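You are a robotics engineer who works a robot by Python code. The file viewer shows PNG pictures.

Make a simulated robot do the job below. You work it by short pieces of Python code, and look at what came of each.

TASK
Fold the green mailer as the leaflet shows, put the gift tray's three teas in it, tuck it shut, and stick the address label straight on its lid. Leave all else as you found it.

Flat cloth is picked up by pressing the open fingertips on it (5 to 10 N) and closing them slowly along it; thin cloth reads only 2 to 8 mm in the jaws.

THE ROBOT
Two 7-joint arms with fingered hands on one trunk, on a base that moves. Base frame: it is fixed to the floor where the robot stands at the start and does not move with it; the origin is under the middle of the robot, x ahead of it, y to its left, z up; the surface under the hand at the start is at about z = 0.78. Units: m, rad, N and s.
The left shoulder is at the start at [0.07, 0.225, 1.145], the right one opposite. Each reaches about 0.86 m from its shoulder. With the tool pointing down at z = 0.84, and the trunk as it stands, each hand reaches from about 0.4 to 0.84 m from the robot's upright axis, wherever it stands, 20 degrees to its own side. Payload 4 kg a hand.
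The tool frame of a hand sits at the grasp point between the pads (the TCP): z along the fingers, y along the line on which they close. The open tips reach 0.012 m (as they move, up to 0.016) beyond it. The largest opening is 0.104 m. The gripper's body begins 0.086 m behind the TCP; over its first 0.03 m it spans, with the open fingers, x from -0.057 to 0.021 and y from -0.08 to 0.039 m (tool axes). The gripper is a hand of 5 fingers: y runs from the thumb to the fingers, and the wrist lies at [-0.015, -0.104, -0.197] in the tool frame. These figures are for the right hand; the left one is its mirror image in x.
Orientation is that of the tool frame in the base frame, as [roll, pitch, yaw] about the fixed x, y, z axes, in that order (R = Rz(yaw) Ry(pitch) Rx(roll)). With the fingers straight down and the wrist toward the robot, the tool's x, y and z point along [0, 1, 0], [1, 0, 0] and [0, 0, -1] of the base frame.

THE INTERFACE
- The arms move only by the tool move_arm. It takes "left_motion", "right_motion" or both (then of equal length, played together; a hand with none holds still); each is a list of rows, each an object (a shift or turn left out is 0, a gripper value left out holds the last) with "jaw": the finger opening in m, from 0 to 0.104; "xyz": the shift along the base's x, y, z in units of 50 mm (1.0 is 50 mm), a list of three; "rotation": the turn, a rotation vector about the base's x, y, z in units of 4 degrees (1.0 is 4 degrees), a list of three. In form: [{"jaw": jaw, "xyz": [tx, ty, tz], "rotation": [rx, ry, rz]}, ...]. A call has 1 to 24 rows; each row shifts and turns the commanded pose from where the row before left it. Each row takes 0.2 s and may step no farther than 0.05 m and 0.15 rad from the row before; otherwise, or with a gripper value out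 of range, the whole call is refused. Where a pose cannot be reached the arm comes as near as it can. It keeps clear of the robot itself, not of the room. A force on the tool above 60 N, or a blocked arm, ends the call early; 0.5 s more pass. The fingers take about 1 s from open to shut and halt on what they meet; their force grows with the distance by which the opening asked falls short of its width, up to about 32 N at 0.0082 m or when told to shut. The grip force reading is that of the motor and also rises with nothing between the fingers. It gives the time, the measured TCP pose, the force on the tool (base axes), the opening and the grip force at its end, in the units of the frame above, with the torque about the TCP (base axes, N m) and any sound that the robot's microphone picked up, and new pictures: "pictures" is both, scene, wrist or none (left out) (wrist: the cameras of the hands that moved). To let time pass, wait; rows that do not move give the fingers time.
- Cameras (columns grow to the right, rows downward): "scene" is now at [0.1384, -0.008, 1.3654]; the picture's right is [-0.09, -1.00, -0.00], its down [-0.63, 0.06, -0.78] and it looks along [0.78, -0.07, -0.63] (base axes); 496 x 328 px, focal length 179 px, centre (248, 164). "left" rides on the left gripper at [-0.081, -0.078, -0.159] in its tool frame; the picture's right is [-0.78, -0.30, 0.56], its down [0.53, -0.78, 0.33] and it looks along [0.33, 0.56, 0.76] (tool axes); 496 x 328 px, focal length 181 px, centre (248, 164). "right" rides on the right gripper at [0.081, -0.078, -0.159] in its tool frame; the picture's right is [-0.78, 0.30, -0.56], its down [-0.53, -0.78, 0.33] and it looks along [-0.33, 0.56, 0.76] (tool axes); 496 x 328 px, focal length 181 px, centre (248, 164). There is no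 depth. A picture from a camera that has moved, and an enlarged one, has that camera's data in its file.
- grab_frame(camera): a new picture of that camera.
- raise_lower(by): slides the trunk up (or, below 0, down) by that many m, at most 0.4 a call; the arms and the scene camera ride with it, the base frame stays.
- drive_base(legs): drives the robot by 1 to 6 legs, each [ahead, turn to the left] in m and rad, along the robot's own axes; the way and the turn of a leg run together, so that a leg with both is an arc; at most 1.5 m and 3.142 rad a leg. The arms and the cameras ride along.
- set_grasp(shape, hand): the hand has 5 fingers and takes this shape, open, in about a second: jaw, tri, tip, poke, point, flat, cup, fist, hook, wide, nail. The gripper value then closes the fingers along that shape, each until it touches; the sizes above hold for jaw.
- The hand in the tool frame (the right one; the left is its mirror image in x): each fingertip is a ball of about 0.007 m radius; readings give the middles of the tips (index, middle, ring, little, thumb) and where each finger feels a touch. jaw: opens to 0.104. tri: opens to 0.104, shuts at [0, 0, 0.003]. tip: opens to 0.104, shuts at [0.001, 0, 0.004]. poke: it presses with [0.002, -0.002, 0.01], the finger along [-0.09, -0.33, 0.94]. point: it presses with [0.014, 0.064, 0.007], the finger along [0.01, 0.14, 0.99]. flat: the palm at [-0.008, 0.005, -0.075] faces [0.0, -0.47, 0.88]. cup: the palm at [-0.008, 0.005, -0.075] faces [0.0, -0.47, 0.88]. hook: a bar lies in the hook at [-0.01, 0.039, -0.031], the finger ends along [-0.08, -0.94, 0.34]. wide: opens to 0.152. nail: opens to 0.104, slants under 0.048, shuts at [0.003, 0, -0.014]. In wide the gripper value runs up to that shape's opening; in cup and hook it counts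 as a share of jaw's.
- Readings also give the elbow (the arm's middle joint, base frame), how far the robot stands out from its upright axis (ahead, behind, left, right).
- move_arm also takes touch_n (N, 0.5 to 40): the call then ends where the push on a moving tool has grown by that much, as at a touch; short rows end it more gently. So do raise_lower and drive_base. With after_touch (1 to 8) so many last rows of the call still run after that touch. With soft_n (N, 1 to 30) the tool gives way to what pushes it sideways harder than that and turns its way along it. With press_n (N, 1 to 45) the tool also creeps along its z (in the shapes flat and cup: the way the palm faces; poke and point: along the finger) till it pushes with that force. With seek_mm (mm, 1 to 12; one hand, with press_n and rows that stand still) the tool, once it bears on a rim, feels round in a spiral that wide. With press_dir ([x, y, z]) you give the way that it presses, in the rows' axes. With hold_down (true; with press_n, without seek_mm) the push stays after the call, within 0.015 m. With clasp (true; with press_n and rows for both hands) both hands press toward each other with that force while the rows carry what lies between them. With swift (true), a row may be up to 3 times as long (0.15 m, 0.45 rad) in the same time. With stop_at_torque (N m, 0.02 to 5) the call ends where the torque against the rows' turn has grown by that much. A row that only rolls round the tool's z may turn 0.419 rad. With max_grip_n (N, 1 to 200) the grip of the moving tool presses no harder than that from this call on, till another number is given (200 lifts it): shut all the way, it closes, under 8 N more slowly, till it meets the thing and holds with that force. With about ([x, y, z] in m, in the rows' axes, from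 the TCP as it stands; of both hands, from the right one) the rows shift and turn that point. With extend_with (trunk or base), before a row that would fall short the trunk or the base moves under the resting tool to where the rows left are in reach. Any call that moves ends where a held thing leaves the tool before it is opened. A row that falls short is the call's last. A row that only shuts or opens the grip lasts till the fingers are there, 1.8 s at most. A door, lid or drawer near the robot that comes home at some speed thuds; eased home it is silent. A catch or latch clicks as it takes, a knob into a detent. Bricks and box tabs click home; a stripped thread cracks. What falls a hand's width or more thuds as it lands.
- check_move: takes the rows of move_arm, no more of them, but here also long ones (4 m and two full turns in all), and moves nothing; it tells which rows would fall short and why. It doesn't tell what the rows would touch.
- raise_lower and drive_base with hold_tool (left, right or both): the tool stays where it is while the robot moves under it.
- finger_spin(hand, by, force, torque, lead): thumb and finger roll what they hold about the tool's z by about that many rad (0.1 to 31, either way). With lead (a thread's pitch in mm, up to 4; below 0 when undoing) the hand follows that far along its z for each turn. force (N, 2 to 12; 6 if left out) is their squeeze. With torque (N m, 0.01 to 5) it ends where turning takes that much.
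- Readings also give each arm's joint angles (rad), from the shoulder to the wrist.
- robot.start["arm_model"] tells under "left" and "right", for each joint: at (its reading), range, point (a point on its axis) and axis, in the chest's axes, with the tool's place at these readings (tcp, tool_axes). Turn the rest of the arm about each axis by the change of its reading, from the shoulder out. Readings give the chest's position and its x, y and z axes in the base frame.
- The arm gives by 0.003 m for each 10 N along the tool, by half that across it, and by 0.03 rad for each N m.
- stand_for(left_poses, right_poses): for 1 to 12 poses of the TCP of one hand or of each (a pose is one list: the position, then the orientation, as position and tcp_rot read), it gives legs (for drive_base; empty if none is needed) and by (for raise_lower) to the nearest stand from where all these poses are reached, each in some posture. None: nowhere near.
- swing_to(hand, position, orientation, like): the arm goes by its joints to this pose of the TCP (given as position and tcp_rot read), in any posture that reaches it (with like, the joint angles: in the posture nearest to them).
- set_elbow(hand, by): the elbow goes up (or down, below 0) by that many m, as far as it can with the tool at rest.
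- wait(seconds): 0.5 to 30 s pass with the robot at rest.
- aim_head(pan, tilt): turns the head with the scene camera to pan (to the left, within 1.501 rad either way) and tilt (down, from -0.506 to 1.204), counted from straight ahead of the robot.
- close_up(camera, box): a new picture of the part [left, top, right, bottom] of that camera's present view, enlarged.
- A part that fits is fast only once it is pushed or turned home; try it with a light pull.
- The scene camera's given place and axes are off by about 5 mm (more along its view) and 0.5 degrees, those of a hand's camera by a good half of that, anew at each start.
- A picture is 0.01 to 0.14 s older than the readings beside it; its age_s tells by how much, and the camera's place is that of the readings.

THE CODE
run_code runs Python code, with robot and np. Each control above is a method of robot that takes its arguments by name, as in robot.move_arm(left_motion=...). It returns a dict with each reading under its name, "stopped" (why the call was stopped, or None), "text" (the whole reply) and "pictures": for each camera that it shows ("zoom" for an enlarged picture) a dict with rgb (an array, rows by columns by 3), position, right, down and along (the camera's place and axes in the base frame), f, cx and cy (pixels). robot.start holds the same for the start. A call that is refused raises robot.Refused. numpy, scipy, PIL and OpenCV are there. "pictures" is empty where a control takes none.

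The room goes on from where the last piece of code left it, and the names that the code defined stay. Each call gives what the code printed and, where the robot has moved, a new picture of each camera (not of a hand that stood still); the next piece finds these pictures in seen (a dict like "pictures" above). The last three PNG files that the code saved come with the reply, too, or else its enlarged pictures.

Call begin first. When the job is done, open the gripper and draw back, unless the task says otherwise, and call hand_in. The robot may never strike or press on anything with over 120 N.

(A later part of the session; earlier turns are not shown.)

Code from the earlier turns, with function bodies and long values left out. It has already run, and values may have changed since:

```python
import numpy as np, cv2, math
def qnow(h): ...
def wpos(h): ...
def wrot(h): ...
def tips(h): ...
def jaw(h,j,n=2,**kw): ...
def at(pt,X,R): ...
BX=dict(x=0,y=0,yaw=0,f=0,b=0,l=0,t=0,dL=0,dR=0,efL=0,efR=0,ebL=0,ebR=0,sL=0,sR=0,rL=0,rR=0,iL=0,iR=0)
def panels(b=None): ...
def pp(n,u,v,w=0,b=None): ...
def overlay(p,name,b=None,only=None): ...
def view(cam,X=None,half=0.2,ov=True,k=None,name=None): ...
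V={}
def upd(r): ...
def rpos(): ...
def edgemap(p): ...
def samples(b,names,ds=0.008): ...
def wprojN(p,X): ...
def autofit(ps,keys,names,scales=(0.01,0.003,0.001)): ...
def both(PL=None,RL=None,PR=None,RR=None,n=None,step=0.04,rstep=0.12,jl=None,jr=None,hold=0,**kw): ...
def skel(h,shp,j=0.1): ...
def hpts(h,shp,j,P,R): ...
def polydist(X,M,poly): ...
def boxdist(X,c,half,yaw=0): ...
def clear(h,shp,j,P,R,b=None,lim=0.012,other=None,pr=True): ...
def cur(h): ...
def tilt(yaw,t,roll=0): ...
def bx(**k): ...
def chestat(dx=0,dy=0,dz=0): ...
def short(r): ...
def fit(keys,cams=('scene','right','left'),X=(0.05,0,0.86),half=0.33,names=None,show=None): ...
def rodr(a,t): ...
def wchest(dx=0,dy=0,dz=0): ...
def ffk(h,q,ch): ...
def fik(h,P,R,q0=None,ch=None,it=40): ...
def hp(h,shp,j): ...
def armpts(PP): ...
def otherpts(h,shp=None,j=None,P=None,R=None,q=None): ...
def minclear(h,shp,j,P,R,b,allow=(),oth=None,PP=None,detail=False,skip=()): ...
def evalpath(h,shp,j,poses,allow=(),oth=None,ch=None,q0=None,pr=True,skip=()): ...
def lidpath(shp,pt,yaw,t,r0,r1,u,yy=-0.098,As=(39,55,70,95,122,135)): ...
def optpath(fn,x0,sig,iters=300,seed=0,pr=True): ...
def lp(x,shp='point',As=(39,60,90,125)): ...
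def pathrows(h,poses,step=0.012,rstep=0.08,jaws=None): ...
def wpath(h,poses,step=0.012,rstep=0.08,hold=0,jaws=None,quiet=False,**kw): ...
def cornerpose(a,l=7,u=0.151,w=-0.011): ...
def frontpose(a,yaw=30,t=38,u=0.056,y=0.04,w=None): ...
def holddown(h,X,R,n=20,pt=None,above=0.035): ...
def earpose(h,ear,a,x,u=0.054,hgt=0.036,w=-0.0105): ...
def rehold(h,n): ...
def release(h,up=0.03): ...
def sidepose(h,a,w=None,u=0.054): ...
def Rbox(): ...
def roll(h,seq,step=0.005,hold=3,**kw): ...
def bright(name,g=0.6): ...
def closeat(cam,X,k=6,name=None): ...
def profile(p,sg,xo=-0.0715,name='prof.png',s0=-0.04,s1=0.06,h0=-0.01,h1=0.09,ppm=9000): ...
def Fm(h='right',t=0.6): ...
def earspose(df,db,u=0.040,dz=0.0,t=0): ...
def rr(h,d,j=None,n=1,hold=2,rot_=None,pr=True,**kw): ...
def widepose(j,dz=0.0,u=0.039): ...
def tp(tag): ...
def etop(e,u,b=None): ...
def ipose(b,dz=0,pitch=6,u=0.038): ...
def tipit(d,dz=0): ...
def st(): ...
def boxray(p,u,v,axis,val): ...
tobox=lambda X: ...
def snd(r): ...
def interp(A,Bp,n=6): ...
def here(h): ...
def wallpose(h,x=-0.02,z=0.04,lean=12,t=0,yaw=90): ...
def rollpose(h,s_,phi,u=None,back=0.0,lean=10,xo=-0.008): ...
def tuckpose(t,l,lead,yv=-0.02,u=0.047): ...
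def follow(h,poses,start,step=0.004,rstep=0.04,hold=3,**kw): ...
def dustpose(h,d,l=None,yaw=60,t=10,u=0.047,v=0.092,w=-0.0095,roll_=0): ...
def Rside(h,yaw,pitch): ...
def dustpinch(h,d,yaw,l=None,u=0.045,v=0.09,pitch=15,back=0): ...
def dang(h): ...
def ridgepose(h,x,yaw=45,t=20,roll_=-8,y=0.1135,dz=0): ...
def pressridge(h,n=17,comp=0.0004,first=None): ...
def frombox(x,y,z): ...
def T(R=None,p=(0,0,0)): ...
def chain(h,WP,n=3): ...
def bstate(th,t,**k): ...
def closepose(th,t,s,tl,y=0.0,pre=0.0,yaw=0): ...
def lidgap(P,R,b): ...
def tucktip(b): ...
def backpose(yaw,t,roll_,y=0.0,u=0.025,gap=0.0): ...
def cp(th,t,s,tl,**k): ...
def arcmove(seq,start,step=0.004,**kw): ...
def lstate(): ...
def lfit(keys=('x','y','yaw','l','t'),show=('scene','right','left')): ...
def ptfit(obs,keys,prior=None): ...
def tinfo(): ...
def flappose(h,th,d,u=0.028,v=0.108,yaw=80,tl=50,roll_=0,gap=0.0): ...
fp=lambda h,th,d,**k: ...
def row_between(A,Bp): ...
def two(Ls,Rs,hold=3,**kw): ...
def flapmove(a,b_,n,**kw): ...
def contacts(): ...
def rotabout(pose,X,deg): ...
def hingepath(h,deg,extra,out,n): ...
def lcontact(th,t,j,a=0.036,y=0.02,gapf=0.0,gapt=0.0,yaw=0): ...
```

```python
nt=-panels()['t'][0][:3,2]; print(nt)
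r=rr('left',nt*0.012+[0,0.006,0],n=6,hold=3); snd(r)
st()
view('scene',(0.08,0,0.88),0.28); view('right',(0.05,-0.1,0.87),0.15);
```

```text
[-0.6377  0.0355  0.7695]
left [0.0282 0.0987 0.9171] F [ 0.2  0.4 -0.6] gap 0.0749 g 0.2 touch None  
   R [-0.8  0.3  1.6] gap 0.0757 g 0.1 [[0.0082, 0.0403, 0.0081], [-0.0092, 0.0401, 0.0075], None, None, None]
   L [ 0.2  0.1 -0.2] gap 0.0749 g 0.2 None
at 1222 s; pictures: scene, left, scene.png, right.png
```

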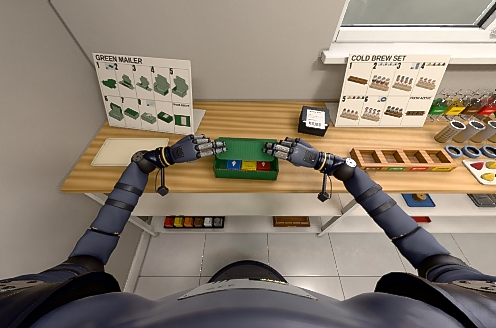

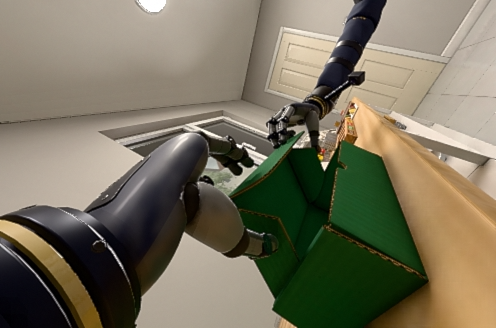

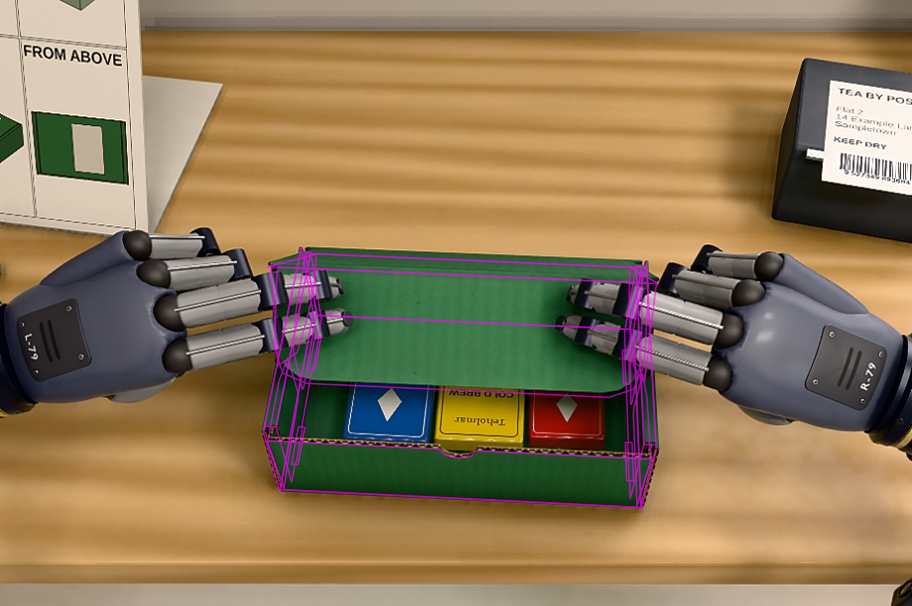

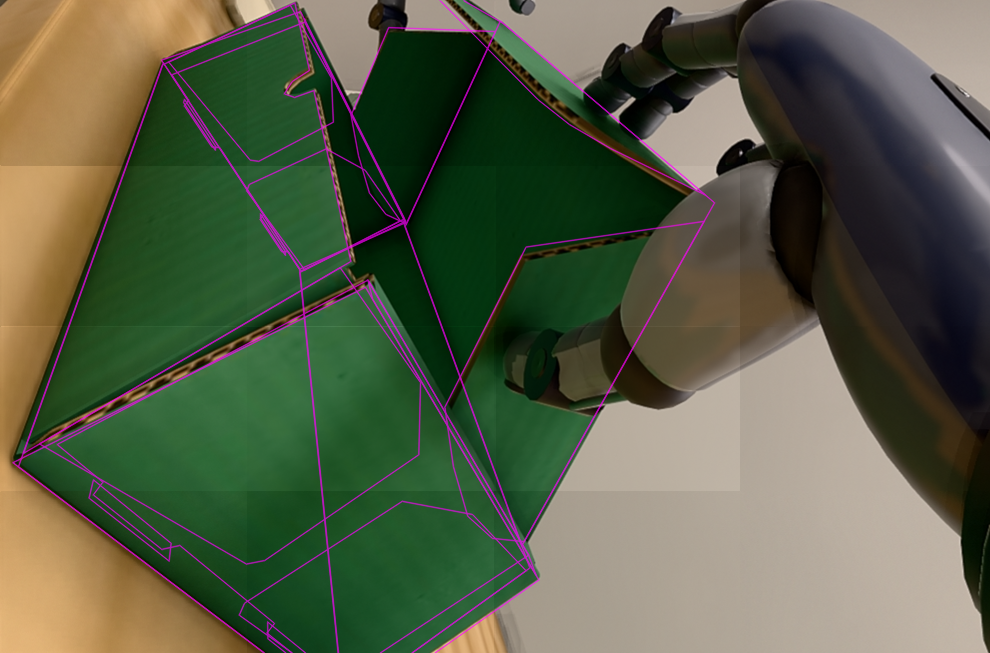

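```python
BX.update(t=79,l=180-43.5-BX['b'])
oth=otherpts('right','tri',0.075,wpos('right'),wrot('right'),qnow('right'))
(Pc,Rc,bc),s_,tl_=lcontact(43.5,79,0.066,a=0.033,y=0.015,gapt=0.003); print(s_,tl_)
Rl=wrot('left'); Pl=wpos('left')
WL=[(Pl+[-0.005,0.03,0.015],Rl),(np.array([0.02,0.17,0.98]),tilt(-70,42,0)),(np.array([0.02,0.14,1.0]),tilt(-30,15,0)),(Pc+[0,0.03,0.06],Rc),(Pc+[0,0,0.02],Rc)]
evalpath('left','tri',0.075,chain('left',WL,2),oth=oth)
```

```text
0.05446152114933589 4.751928442978966
[0.026 0.114 0.925] q [ 0.18  0.53 -0.17  1.69  2.18 -1.12 -2.02] e 0.0001 ['index-t 16', 'middle-l 20', 'thumb-dL 26', 'thumb-rL 39']
[0.023 0.129 0.932] q [ 0.16  0.54 -0.12  1.7   2.18 -1.16 -1.99] e 0.0001 ['index-t 24', 'middle-l 27', 'middle-dL 34', 'thumb-rL 54']
[0.022 0.149 0.956] q [ 0.21  0.74 -0.18  1.83  2.15 -0.98 -1.53] e 0.0001 ['middle-l 39', 'middle-t 41', 'middle-dL 45', 'thumb-rL 85']
[0.02 0.17 0.98] q [ 0.33  0.93 -0.28  1.87  2.1  -0.91 -1.05] e 0.0000 ['middle-l 61', 'middle-t 63', 'middle-dL 65', 'thumb-sL 120']
[0.02  0.155 0.99 ] q [ 0.71  1.21 -0.78  2.16  1.44 -0.56 -0.08] e 0.0000 ['index-l 54', 'index-t 55', 'index-dL 59', 'thumb-sL 127']
[0.02 0.14 1.  ] q [ 0.91  0.99 -0.83  2.3   0.89 -1.17  0.64] e 0.0002 ['index-l 52', 'index-t 53', 'index-dL 57', 'thumb-sL 137']
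[0.026 0.092 0.996] q [ 1.06  0.71 -0.98  2.25  0.7  -1.54  0.96] e 0.0002 ['index-l 47', 'index-t 48', 'middle-dL 53', 'thumb-f 130']
[0.031 0.044 0.993] q [ 1.39  0.53 -1.34  2.11  0.77 -1.67  1.38] e 0.0003 ['index-l 46', 'index-t 47', 'middle-dL 67', 'thumb-OTHER 96']
[0.031 0.029 0.973] q [ 1.39  0.49 -1.41  2.08  0.74 -1.64  1.44] e 0.0002 ['index-l 32', 'index-t 33', 'middle-dL 69', 'thumb-OTHER 76']
[0.031 0.014 0.953] q [ 1.39  0.45 -1.47  2.05  0.7  -1.62  1.48] e 0.0002 ['index-l 18', 'thumb-t 22', 'thumb-OTHER 58', 'little-dL 68']
at 1222 s; pictures: none, as the robot has not moved
```

```python
(Pc,Rc,bc),s_,tl_=lcontact(43.5,77,0.068,a=0.038,y=0.0,gapt=0.003); print(s_,tl_)
WL[3:]=[(Pc+[0,0.03,0.06],Rc),(Pc+[0,0,0.02],Rc)]
wpath('left',WL[:4],step=0.02,rstep=0.11,hold=0)
jaw('left',0.068,4)
wpath('left',WL[4:],step=0.01,hold=2); st()
view('scene',(0.08,0,0.88),0.28); view('right',(0.03,-0.1,0.87),0.15); view('left',(0.03,-0.03,0.87),0.18);
```

```text
0.05185113114606821 0.025595498315752165
left P [0.0346 0.0264 0.9907] F [-0.  -0.9  0.1] touch None q [ 1.09  0.34 -0.99  2.02  0.62 -1.9   1.11]
left P [ 0.0339 -0.0016  0.9544] F [ 0.2  0.3 -1. ] touch None q [ 1.05  0.28 -1.07  1.96  0.52 -1.85  1.15]
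   R [-1.2  0.1  1.6] gap 0.0764 g 0.1 [[0.0093, 0.0403, 0.0077], [-0.0095, 0.0402, 0.0073], None, None, None]
   L [ 0.2 -0.2 -0. ] gap 0.0688 g 0.0 None
at 1231 s; pictures: scene, left, scene.png, right.png, left.png
```

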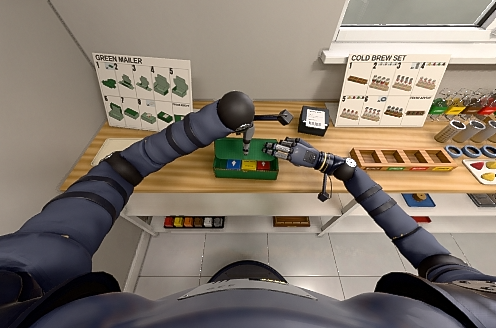

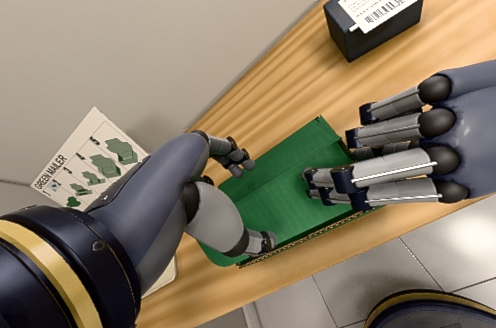

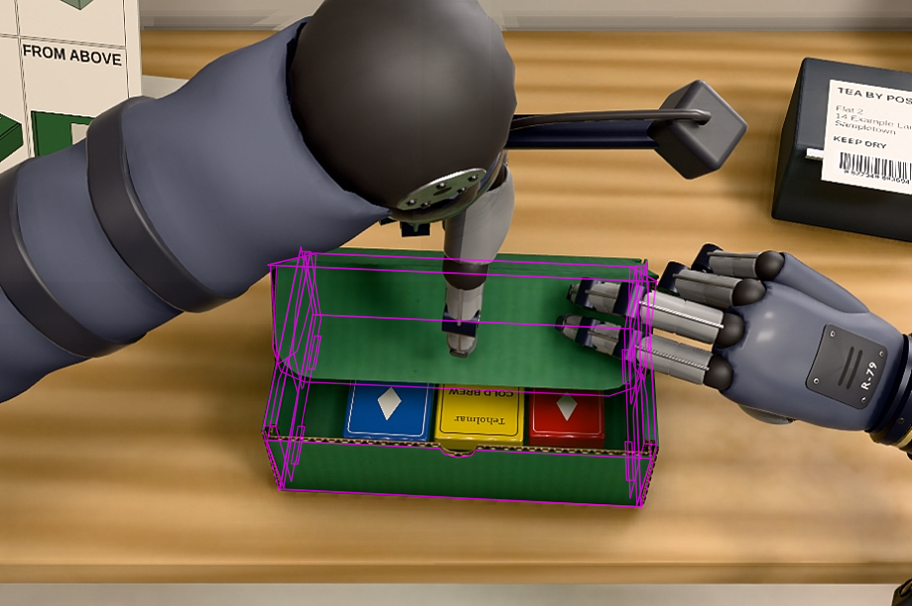

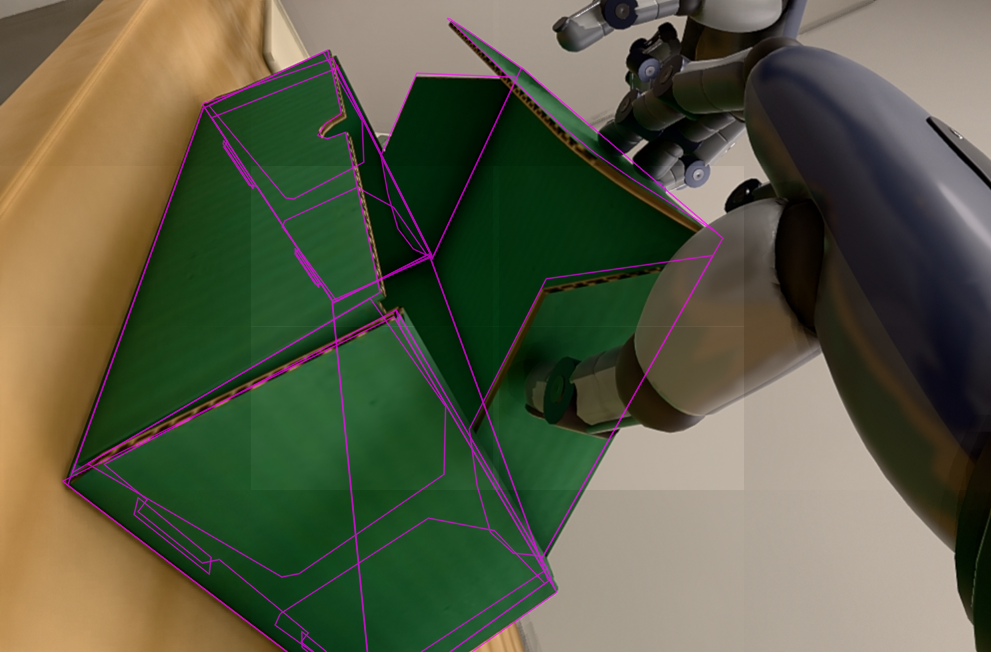

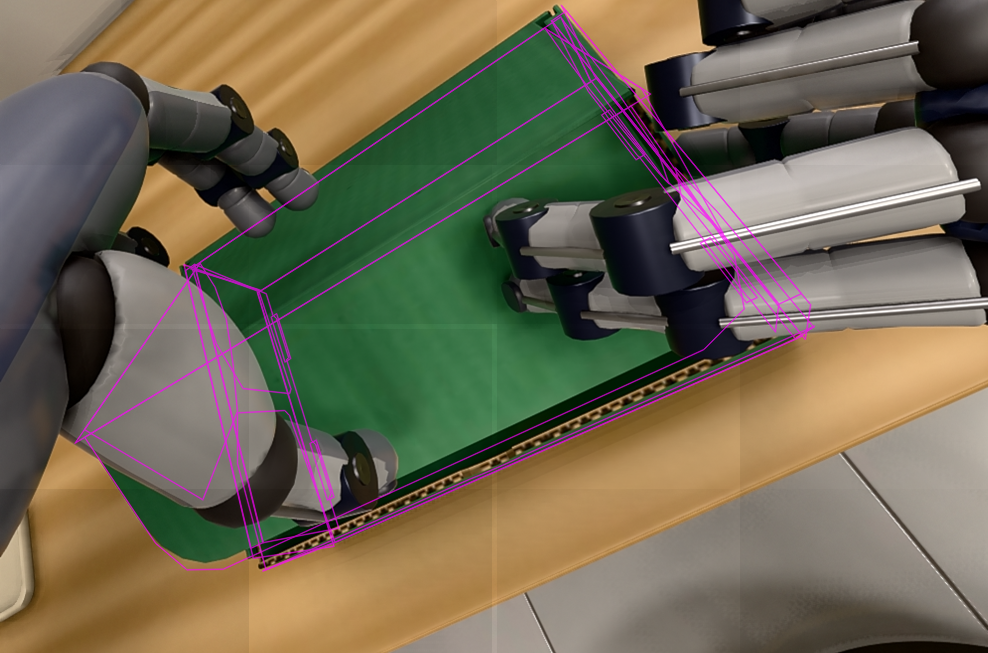

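```python
r=rr('left',[0,0,-0.024],n=16,hold=0,touch_n=1.6); snd(r)
def lc():
    tp=tips('left'); f=lambda k,X:np.round((np.linalg.inv(panels()[k][0])@np.r_[X,1])[:3],4)
    print('theta %.1f t %.1f'%(180-BX['b']-BX['l'],BX['t']),'thumb on t',f('t',tp[4]),'index on l',f('l',tp[0]),'middle on l',f('l',tp[1]),'tip',np.round(tucktip(BX),4))
lc(); st()
```

```text
left [ 0.0323 -0.0007  0.9327] F [ 0.2 -0.3  0.5] gap 0.0688 g 0.2 touch [[-0.0089, 0.0379, 0.0083], [0.0082, 0.0374, 0.0092], None, None, None] stopped in row 16 (left hand): the force on the tool changed by as much as was asked; the commanded pose now lies on the row's line, as far along as the tool got 
   >> ["stopped in row 16 (left hand): the force on the tool changed by as much as was asked; the commanded pose now lies on the row's line, as far along as the tool got"]
theta 43.5 t 79.0 thumb on t [ 0.0529  0.0004 -0.0141] index on l [ 0.1078 -0.0094 -0.0072] middle on l [ 0.1075  0.0082 -0.0076] tip [-0.0844 -0.      0.1308]
   R [-1.2  0.1  1.6] gap 0.0775 g 0.0 [[0.0077, 0.0401, 0.0085], None, None, None, None]
   L [ 0.2 -0.2 -0. ] gap 0.0688 g 0.2 [[-0.0089, 0.0379, 0.0083], [0.0082, 0.0374, 0.0092], None, None, None]
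at 1235 s; pictures: scene, left
```

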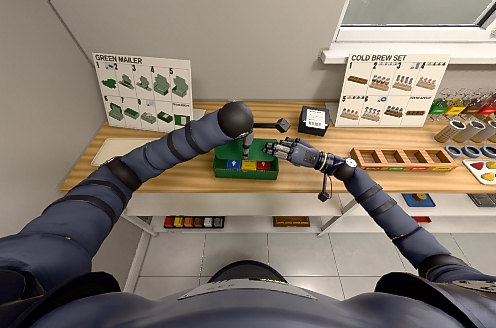

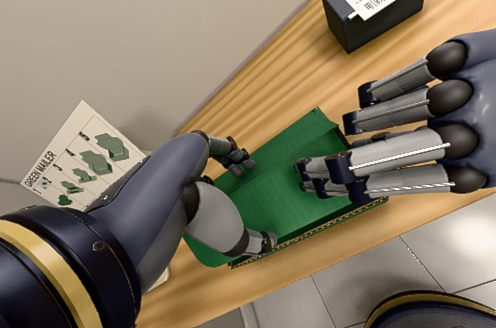

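```python
r=rr('right',nt*0.012+[0,-0.006,0],n=5,hold=1); snd(r)
r=rr('right',[0.0,-0.085,0.005],n=7,hold=2); snd(r)
st(); BX.update(t=74)
view('scene',(0.08,0,0.88),0.28); view('right',(0.03,-0.06,0.86),0.18); view('left',(0.03,-0.03,0.87),0.18);
```

```text
right [ 0.0209 -0.0976  0.92  ] F [ 0.3 -1.1  0.5] gap 0.077 g 0.0 touch None  
right [ 0.0199 -0.1823  0.9263] F [-0.9  0.5 -0.7] gap 0.077 g 0.1 touch None  
   R [ 0.1 -0.3 -0.2] gap 0.077 g 0.1 None
   L [1.2 0.2 1. ] gap 0.0622 g 0.7 [None, [0.0054, 0.0351, 0.0106], None, None, None]
at 1239 s; pictures: scene, right, left, scene.png, right.png, left.png
```

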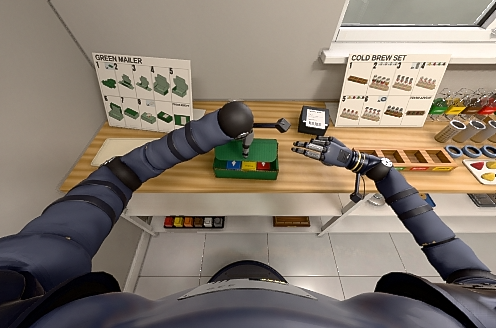

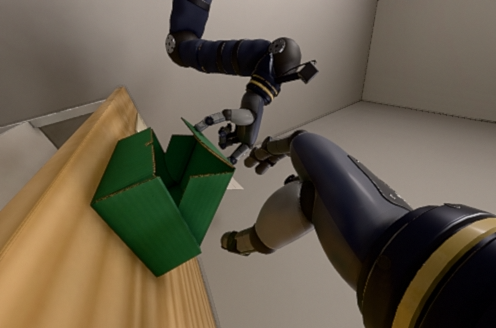

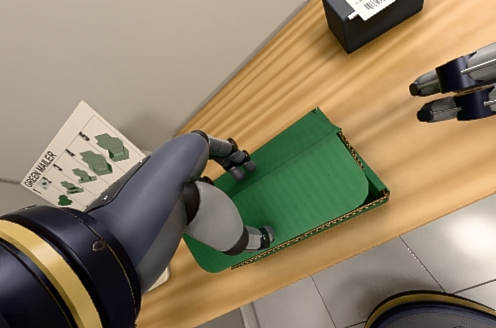

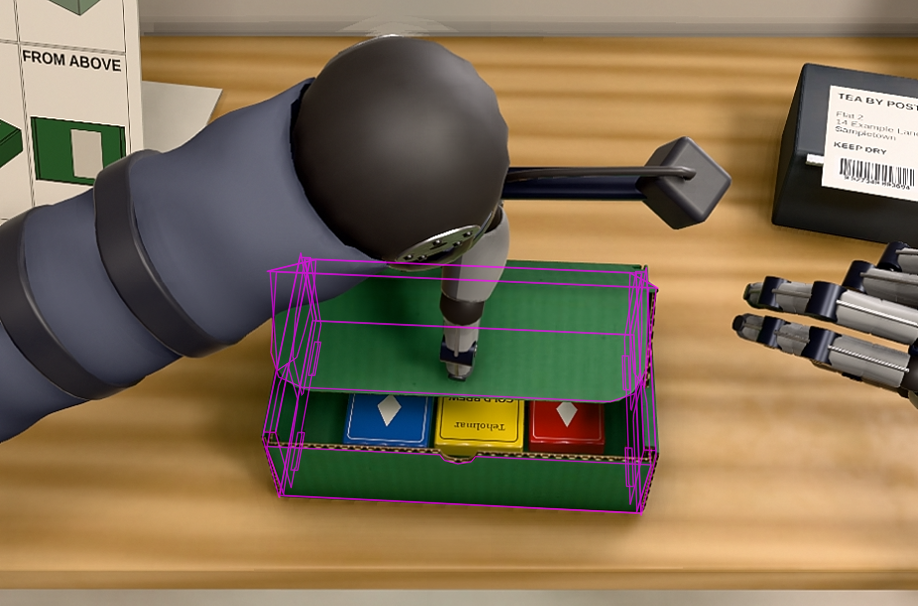

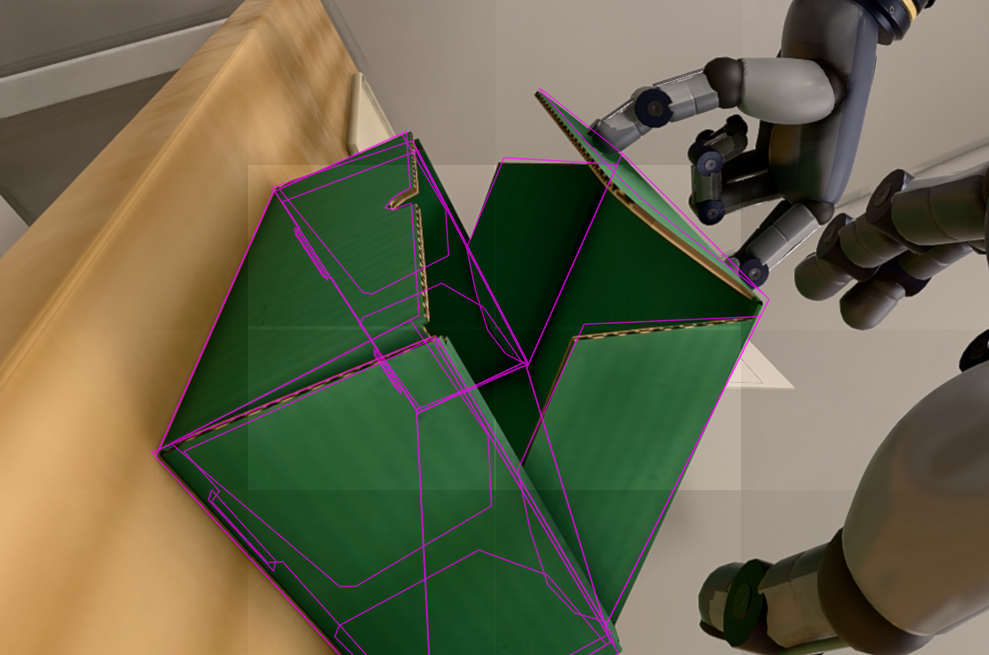

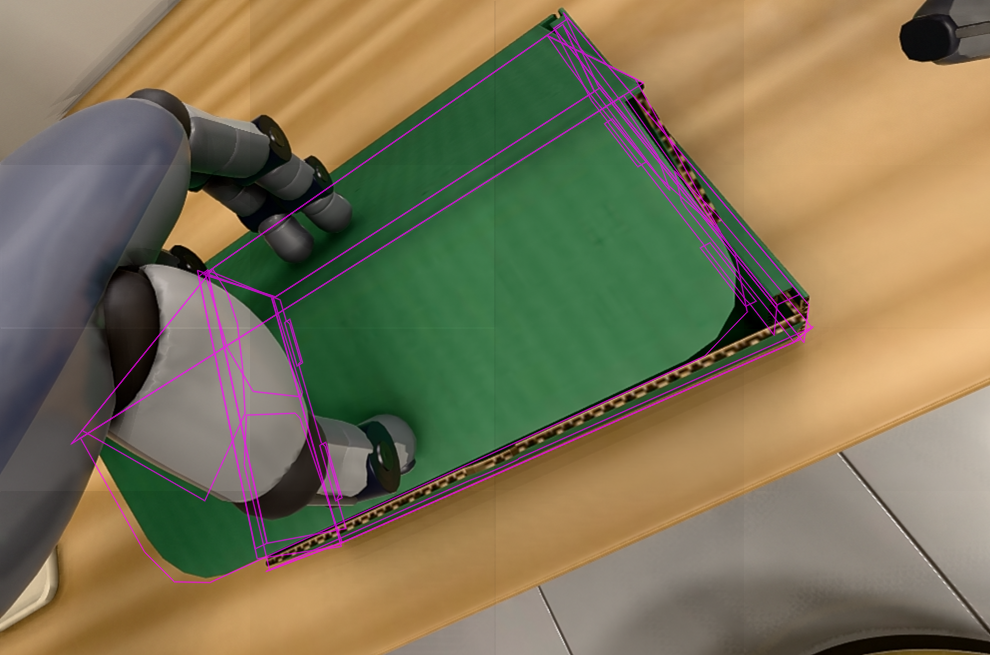

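```python
obs=[('scene','f',.068,-.113,0,266,441),('scene','f',.068,.113,0,657,457),('scene','base',-.0755,.116,-.001,282,496),('scene','base',-.0755,-.116,-.001,642,514),('scene','l',.1465,-.105,-.0015,656,287),('scene','t',.062,-.082,0,608,403),
('left','l',.1465,-.105,-.0015,642,84),('left','l',0,-.105,-.0015,549,17),('left','f',.068,-.113,0,268,564),('left','f',.068,.113,0,806,320),('left','t',.062,.082,0,207,577),
('right','dR',.058,.118,0,573,338),('right','dL',.058,-.118,0,499,163),('right','l',.1465,-.105,-.0015,762,302),('right','f',.068,-.113,0,412,134),('right','f',.068,.113,0,428,335),('right','base',-.0755,-.1175,-.001,157,455),('right','base',-.0755,.1175,-.001,274,188),('right','t',.062,.082,0,537,92)]
ptfit(obs,['x','y','yaw','b','l','t','f','dL','dR']); lc()
for c in ('left','right'): overlay(V[c],c+'.png')
from scipy.optimize import brentq
def pinch(th,t,a,s,y=0.0):
    b=bstate(th,t); C=pp('l',0.145-a,y,-0.0085,b); Tc=pp('t',s,y,-0.0085,b); d=C-Tc; L=np.linalg.norm(d); j=L-0.015
    tl=np.degrees(np.arcsin(d[2]/L))+0.9; R=tilt(BX['yaw'],tl,0)
    return (at(np.array([0,j/2+0.007,0.004]),C,R),R,b),j,tl
for th,t in ((42,75),(41,84),(40,93),(39,101),(27,101),(21,101)):
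    p_,j,tl=pinch(th,t,0.034,0.05); print(th,t,'j %.4f tilt %.1f'%(j,tl),np.round(p_[0],4),np.round(tucktip(p_[2]),4))
print(wpos('left'),(wrot('left')*tilt(BX['yaw'],0,0).inv()).as_rotvec(degrees=True))
```

```text
{'x': 0.0762, 'y': -0.0034, 'yaw': -3.287, 'b': 88.687, 'l': 49.9506, 't': 69.358, 'f': 85.4476, 'dL': 77.7205, 'dR': 92.2414}
[[0.8, 0.2], [-3.3, 1.8], [-1.2, 0.1], [-0.6, 0.3], [1.0, 0.6], [1.3, -0.2], [-0.0, -0.6], [-4.1, 3.5], [-1.6, -0.8], [-0.0, -0.8], [2.0, 0.7], [0.2, -0.0], [-0.0, 0.2], [1.4, 1.2], [-1.0, 2.1], [-0.7, -2.8], [-2.1, 1.6], [-0.8, 1.1], [-0.1, -0.2]]
theta 41.4 t 69.4 thumb on t [ 0.0489 -0.     -0.0085] index on l [ 0.1121 -0.0088 -0.0059] middle on l [ 0.1145  0.0092 -0.006 ] tip [-0.088   0.      0.1337]
42 75 j 0.0626 tilt 3.6 [ 0.0365 -0.0011  0.9312] [-0.0842  0.      0.1302]
41 84 j 0.0596 tilt 10.2 [ 0.0367 -0.0011  0.9257] [-0.0792 -0.      0.1198]
40 93 j 0.0561 tilt 16.8 [ 0.0375 -0.0011  0.9205] [-0.0729  0.      0.1107]
39 101 j 0.0527 tilt 22.9 [ 0.0386 -0.0012  0.9161] [-0.0663  0.      0.1035]
27 101 j 0.0527 tilt 34.9 [ 0.0271 -0.0005  0.8911] [-0.0708 -0.      0.0732]
21 101 j 0.0527 tilt 40.9 [ 0.0234 -0.0003  0.8779] [-0.0706 -0.      0.0579]
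[ 0.0327 -0.0008  0.9328] [ 0.227  -0.0463  0.3648]
at 1239 s; pictures: left.png, right.png
```

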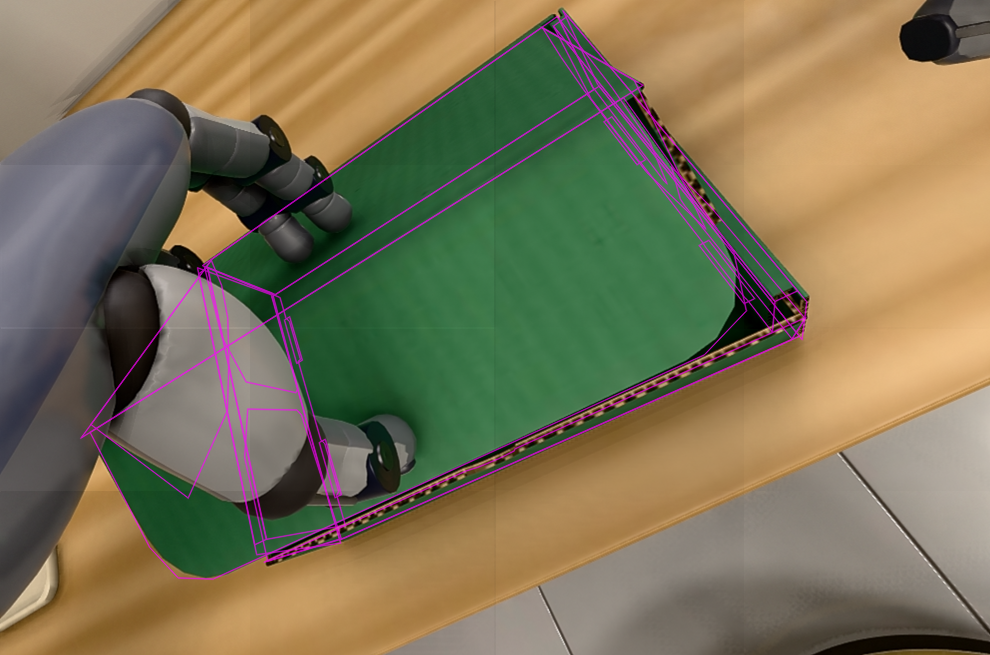

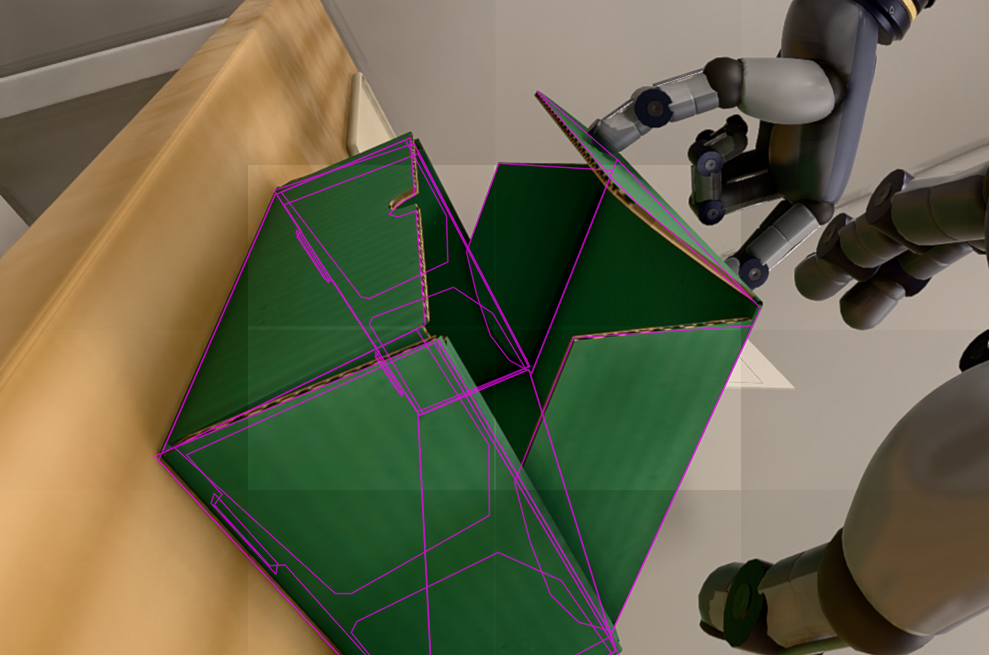

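```python
BX.update(dL=88,dR=89,b=89.5,f=84.5,t=71); BX['l']=180-41.7-BX['b']
AA,SS=0.032,0.049
def pinchmove(target,j,n=4,start=None,hold=2,**kw):
    A=(wpos('left'),wrot('left')) if start is None else start
    Ps=[A]+[(p_[0],p_[1]) for p_ in interp(A,target,n)]
    rows=[row_between(Ps[i],Ps[i+1]) for i in range(n)]+[{} for _ in range(hold)]
    if j is not None: rows[1 if n>2 else 0]['jaw']=float(j)
    r=upd(robot.move_arm(left_motion=rows,**kw)); snd(r)
    print('err',np.round(wpos('left')-target[0],4),end=' '); lstate(); return r
p1,j1,_=pinch(41,83,AA,SS); print(j1)
pinchmove(p1,j1-0.0005,4,max_grip_n=14)
p2,j2,_=pinch(40,93,AA,SS); print(j2)
pinchmove(p2,min(j2-0.0015,j1-0.0041),4,start=p1)
BX.update(t=92,l=180-40-BX['b']); lc()
view('scene',(0.08,0,0.88),0.28); view('right',(0.03,-0.06,0.86),0.18); view('left',(0.03,-0.03,0.87),0.18);
```

```text
0.05780664936395988
err [ 0.0002 -0.0008 -0.0006] F [0.5 0.4 1.9] touch [None, [0.0071, 0.0276, 0.0097], None, None, [0.0003, -0.0282, 0.0076]] gap 0.0492 g 1.1
0.054195735824227514
err [ 0.0001 -0.0001 -0.0002] F [-1.8  0.8  1. ] touch [None, None, None, None, [-0.0002, -0.0306, 0.0079]] gap 0.0522 g 0.1
theta 40.0 t 92.0 thumb on t [ 0.049  -0.0007 -0.0076] index on l [ 0.1138 -0.0098 -0.0085] middle on l [ 0.1133  0.0089 -0.0069] tip [-0.0747  0.      0.1113]
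at 1242 s; pictures: scene, left, scene.png, right.png, left.png
```

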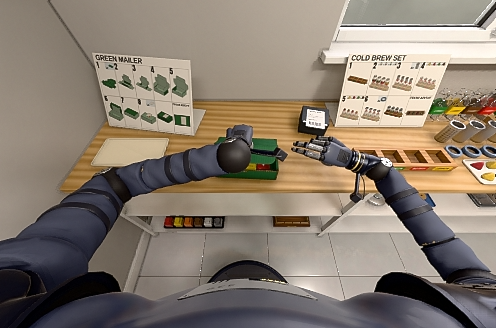

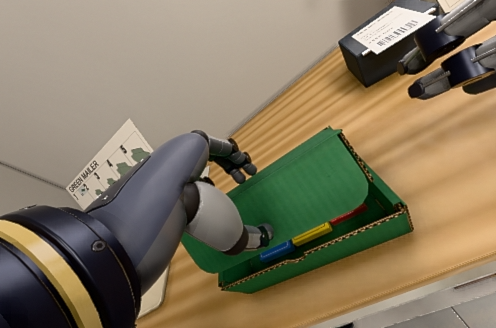

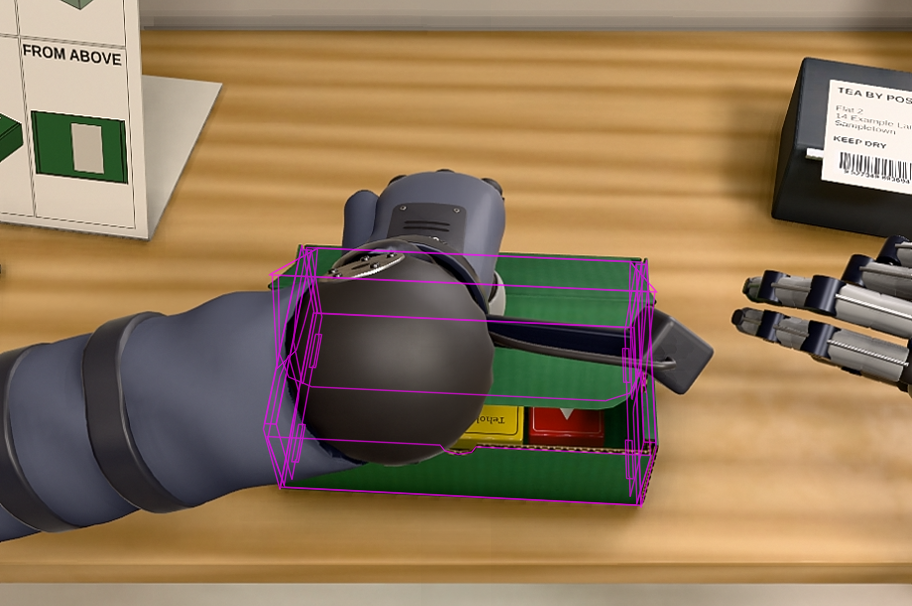

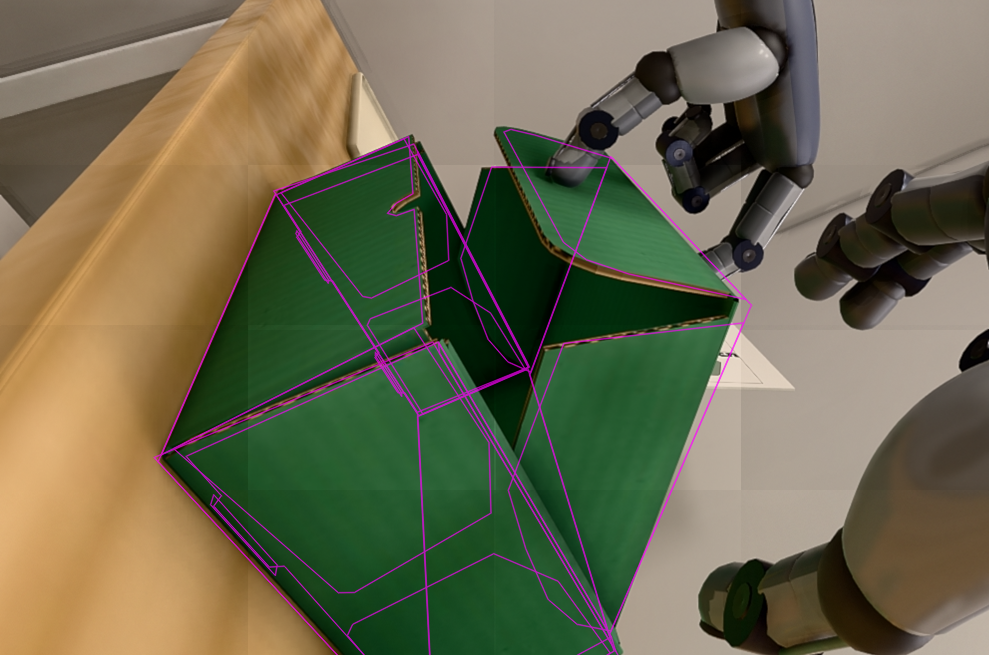

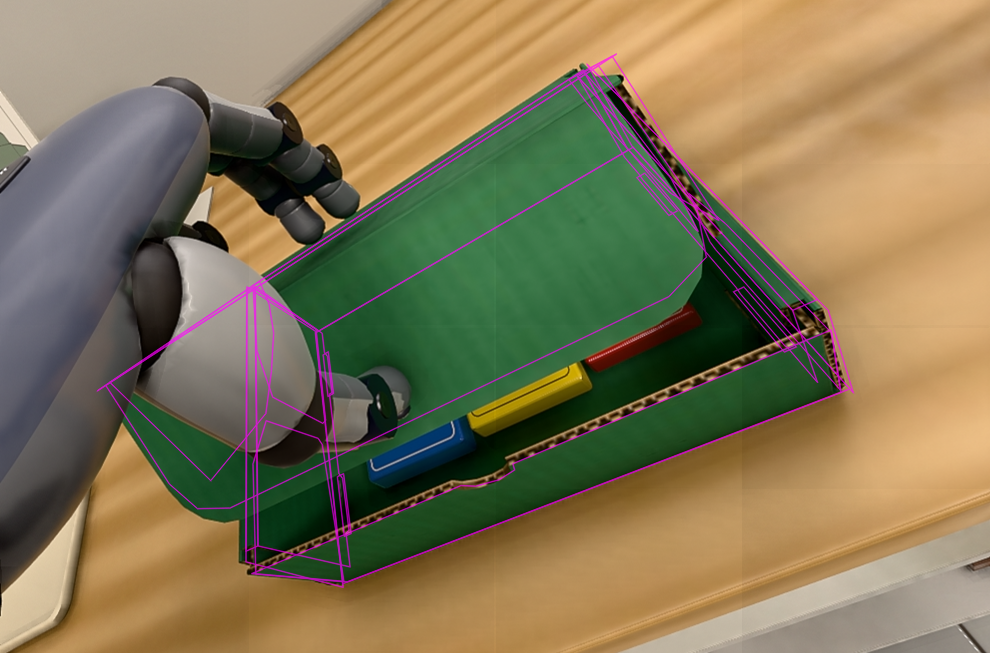

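```python
obs=[('scene','f',.068,.113,0,657,450),('scene','base',-.0755,.116,-.001,283,488),('scene','base',-.0755,-.116,-.001,643,506),('scene','t',.062,-.082,0,606,409),
('left','l',.1465,-.105,-.0015,621,76),('left','f',.068,-.113,0,249,572),('left','f',.068,.113,0,825,324),('left','t',.062,.082,0,222,521),('left','t',.062,-.082,0,655,318),('left','base',-.0755,-.1175,-.001,847,389),('left','base',-.0755,.1175,-.001,343,585),
('right','dR',.058,.118,0,545,348),('right','l',.1465,-.105,-.0015,739,300),('right','f',.068,-.113,0,412,137),('right','f',.068,.113,0,428,338),('right','base',-.0755,-.1175,-.001,159,459),('right','base',-.0755,.1175,-.001,275,191),('right','t',.062,.082,0,496,133),('right','t',.062,-.082,0,546,241)]
ptfit(obs,['x','y','yaw','b','l','t','f']); lc()
for c in ('left','right'): overlay(V[c],c+'.png')
```

```text
{'x': 0.0779, 'y': -0.0024, 'yaw': -3.0764, 'b': 90.283, 'l': 52.014, 't': 89.9753, 'f': 84.7831}
[[-4.3, 1.1], [-2.4, 0.1], [-2.2, -0.5], [-1.5, 0.1], [0.2, -2.1], [0.5, -0.9], [-1.0, 0.1], [5.7, -0.1], [5.7, -1.4], [1.4, -0.5], [-1.3, 0.5], [0.7, 0.3], [1.1, 0.1], [-0.9, 1.1], [-0.3, -2.5], [-1.1, 2.0], [-0.6, 0.8], [-2.0, -1.9], [0.1, -0.0]]
theta 37.7 t 90.0 thumb on t [ 0.0436 -0.0015 -0.0084] index on l [ 0.114  -0.0109 -0.0126] middle on l [ 0.1135  0.0078 -0.011 ] tip [-0.079   0.      0.1066]
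at 1242 s; pictures: left.png, right.png
```

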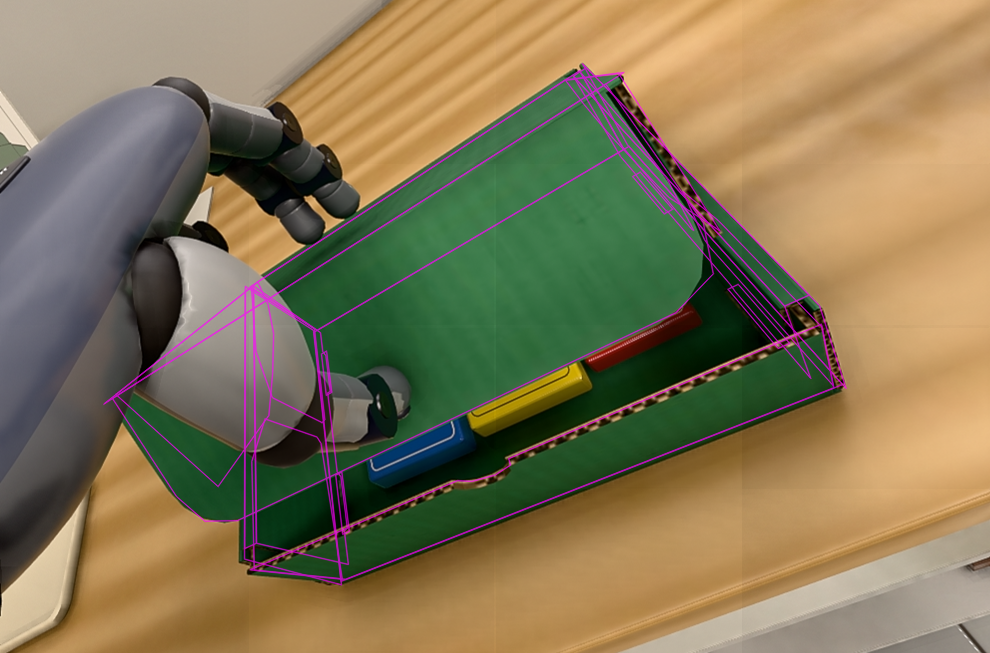

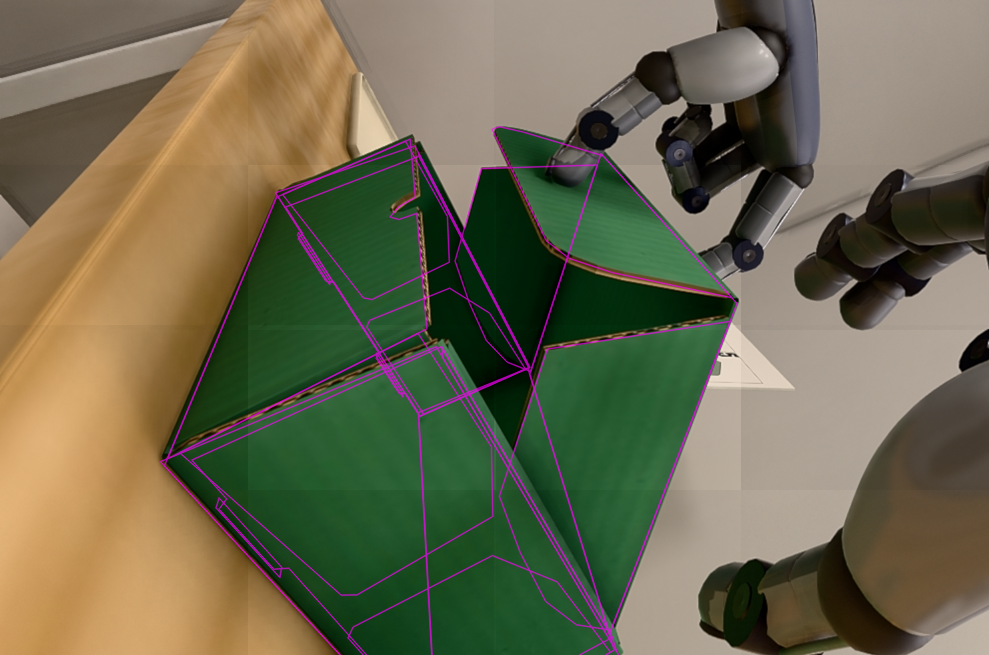

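```python
TT=wrot('left').inv().apply(np.array(tips('left'))-wpos('left')); print(np.round(TT,4))
THB=np.array([0,TT[4][1],0.003]); FM=np.array([0,TT[:2,1].mean(),0.004])
def thumbpose(th,t,s,gapf=0.0,pre=0.0):
    def f(tl):
        P,R,b=closepose(th,t,s,tl,y=-0.001,pre=pre); return (np.linalg.inv(panels(b)['l'][0])@np.r_[P+R.apply(FM),1])[2]+0.0085+gapf
    tl=brentq(f,0,55); return closepose(th,t,s,tl,y=-0.001,pre=pre),tl
for a_ in ((37.7,90,0.0436,0.003),(35,97,0.043,0.001),(31,102,0.0425,0.0),(26,102,0.0425,0),(20,102,0.0425,0)):
    p_,tl=thumbpose(*a_); print(a_,'tilt %.1f'%tl,np.round(p_[0],4),np.round(tucktip(p_[2]),4))
print(np.round(wpos('left'),4))
pa,_=thumbpose(35,97,0.043,0.001,0.0005); pb,_=thumbpose(31,102,0.0425,0.0,0.001)
pinchmove(pa,None,4); pinchmove(pb,None,5,start=pa)
BX.update(t=101,l=180-31-BX['b']); lc()
view('right',(0.01,-0.06,0.86),0.14); view('left',(0.01,-0.03,0.86),0.16);
```

```text
[[-0.0096  0.0337  0.0031]
 [ 0.0091  0.0326  0.0043]
 [ 0.0247 -0.0064 -0.0591]
 [ 0.0376 -0.0082 -0.0652]
 [-0.0006 -0.035   0.0027]]
(37.7, 90, 0.0436, 0.003) tilt 17.1 [ 0.036  -0.0011  0.9215] [-0.079   0.      0.1066]
(35, 97, 0.043, 0.001) tilt 17.2 [ 0.0377 -0.0012  0.9114] [-0.0742  0.      0.0954]
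(31, 102, 0.0425, 0.0) tilt 19.4 [ 0.0375 -0.0012  0.9007] [-0.0708  0.      0.0831]
(26, 102, 0.0425, 0) tilt 24.4 [ 0.0334 -0.001   0.8905] [-0.0717  0.      0.0704]
(20, 102, 0.0425, 0) tilt 30.4 [ 0.0297 -0.0008  0.878 ] [-0.0712  0.      0.0552]
[ 0.0361 -0.0012  0.9214]
err [-0.0013  0.0005  0.0004] F [-1.1  0.9  2.1] touch [[-0.0092, 0.028, 0.0087], [0.009, 0.0289, 0.0082], None, None, [0.0013, -0.0304, 0.0079]] gap 0.0522 g 0.1
err [-0.0021 -0.0002  0.0002] F [-1.4  0.2  3.2] touch [[-0.009, 0.0292, 0.0083], [0.0071, 0.0313, 0.0097], None, None, [-0.0007, -0.0302, 0.0077]] gap 0.0531 g 0.0
theta 31.0 t 101.0 thumb on t [ 0.0434 -0.002  -0.0084] index on l [ 0.1008 -0.0104 -0.008 ] middle on l [ 0.1006  0.008  -0.0079] tip [-0.0718  0.      0.0834]
at 1245 s; pictures: scene, left, right.png, left.png
```

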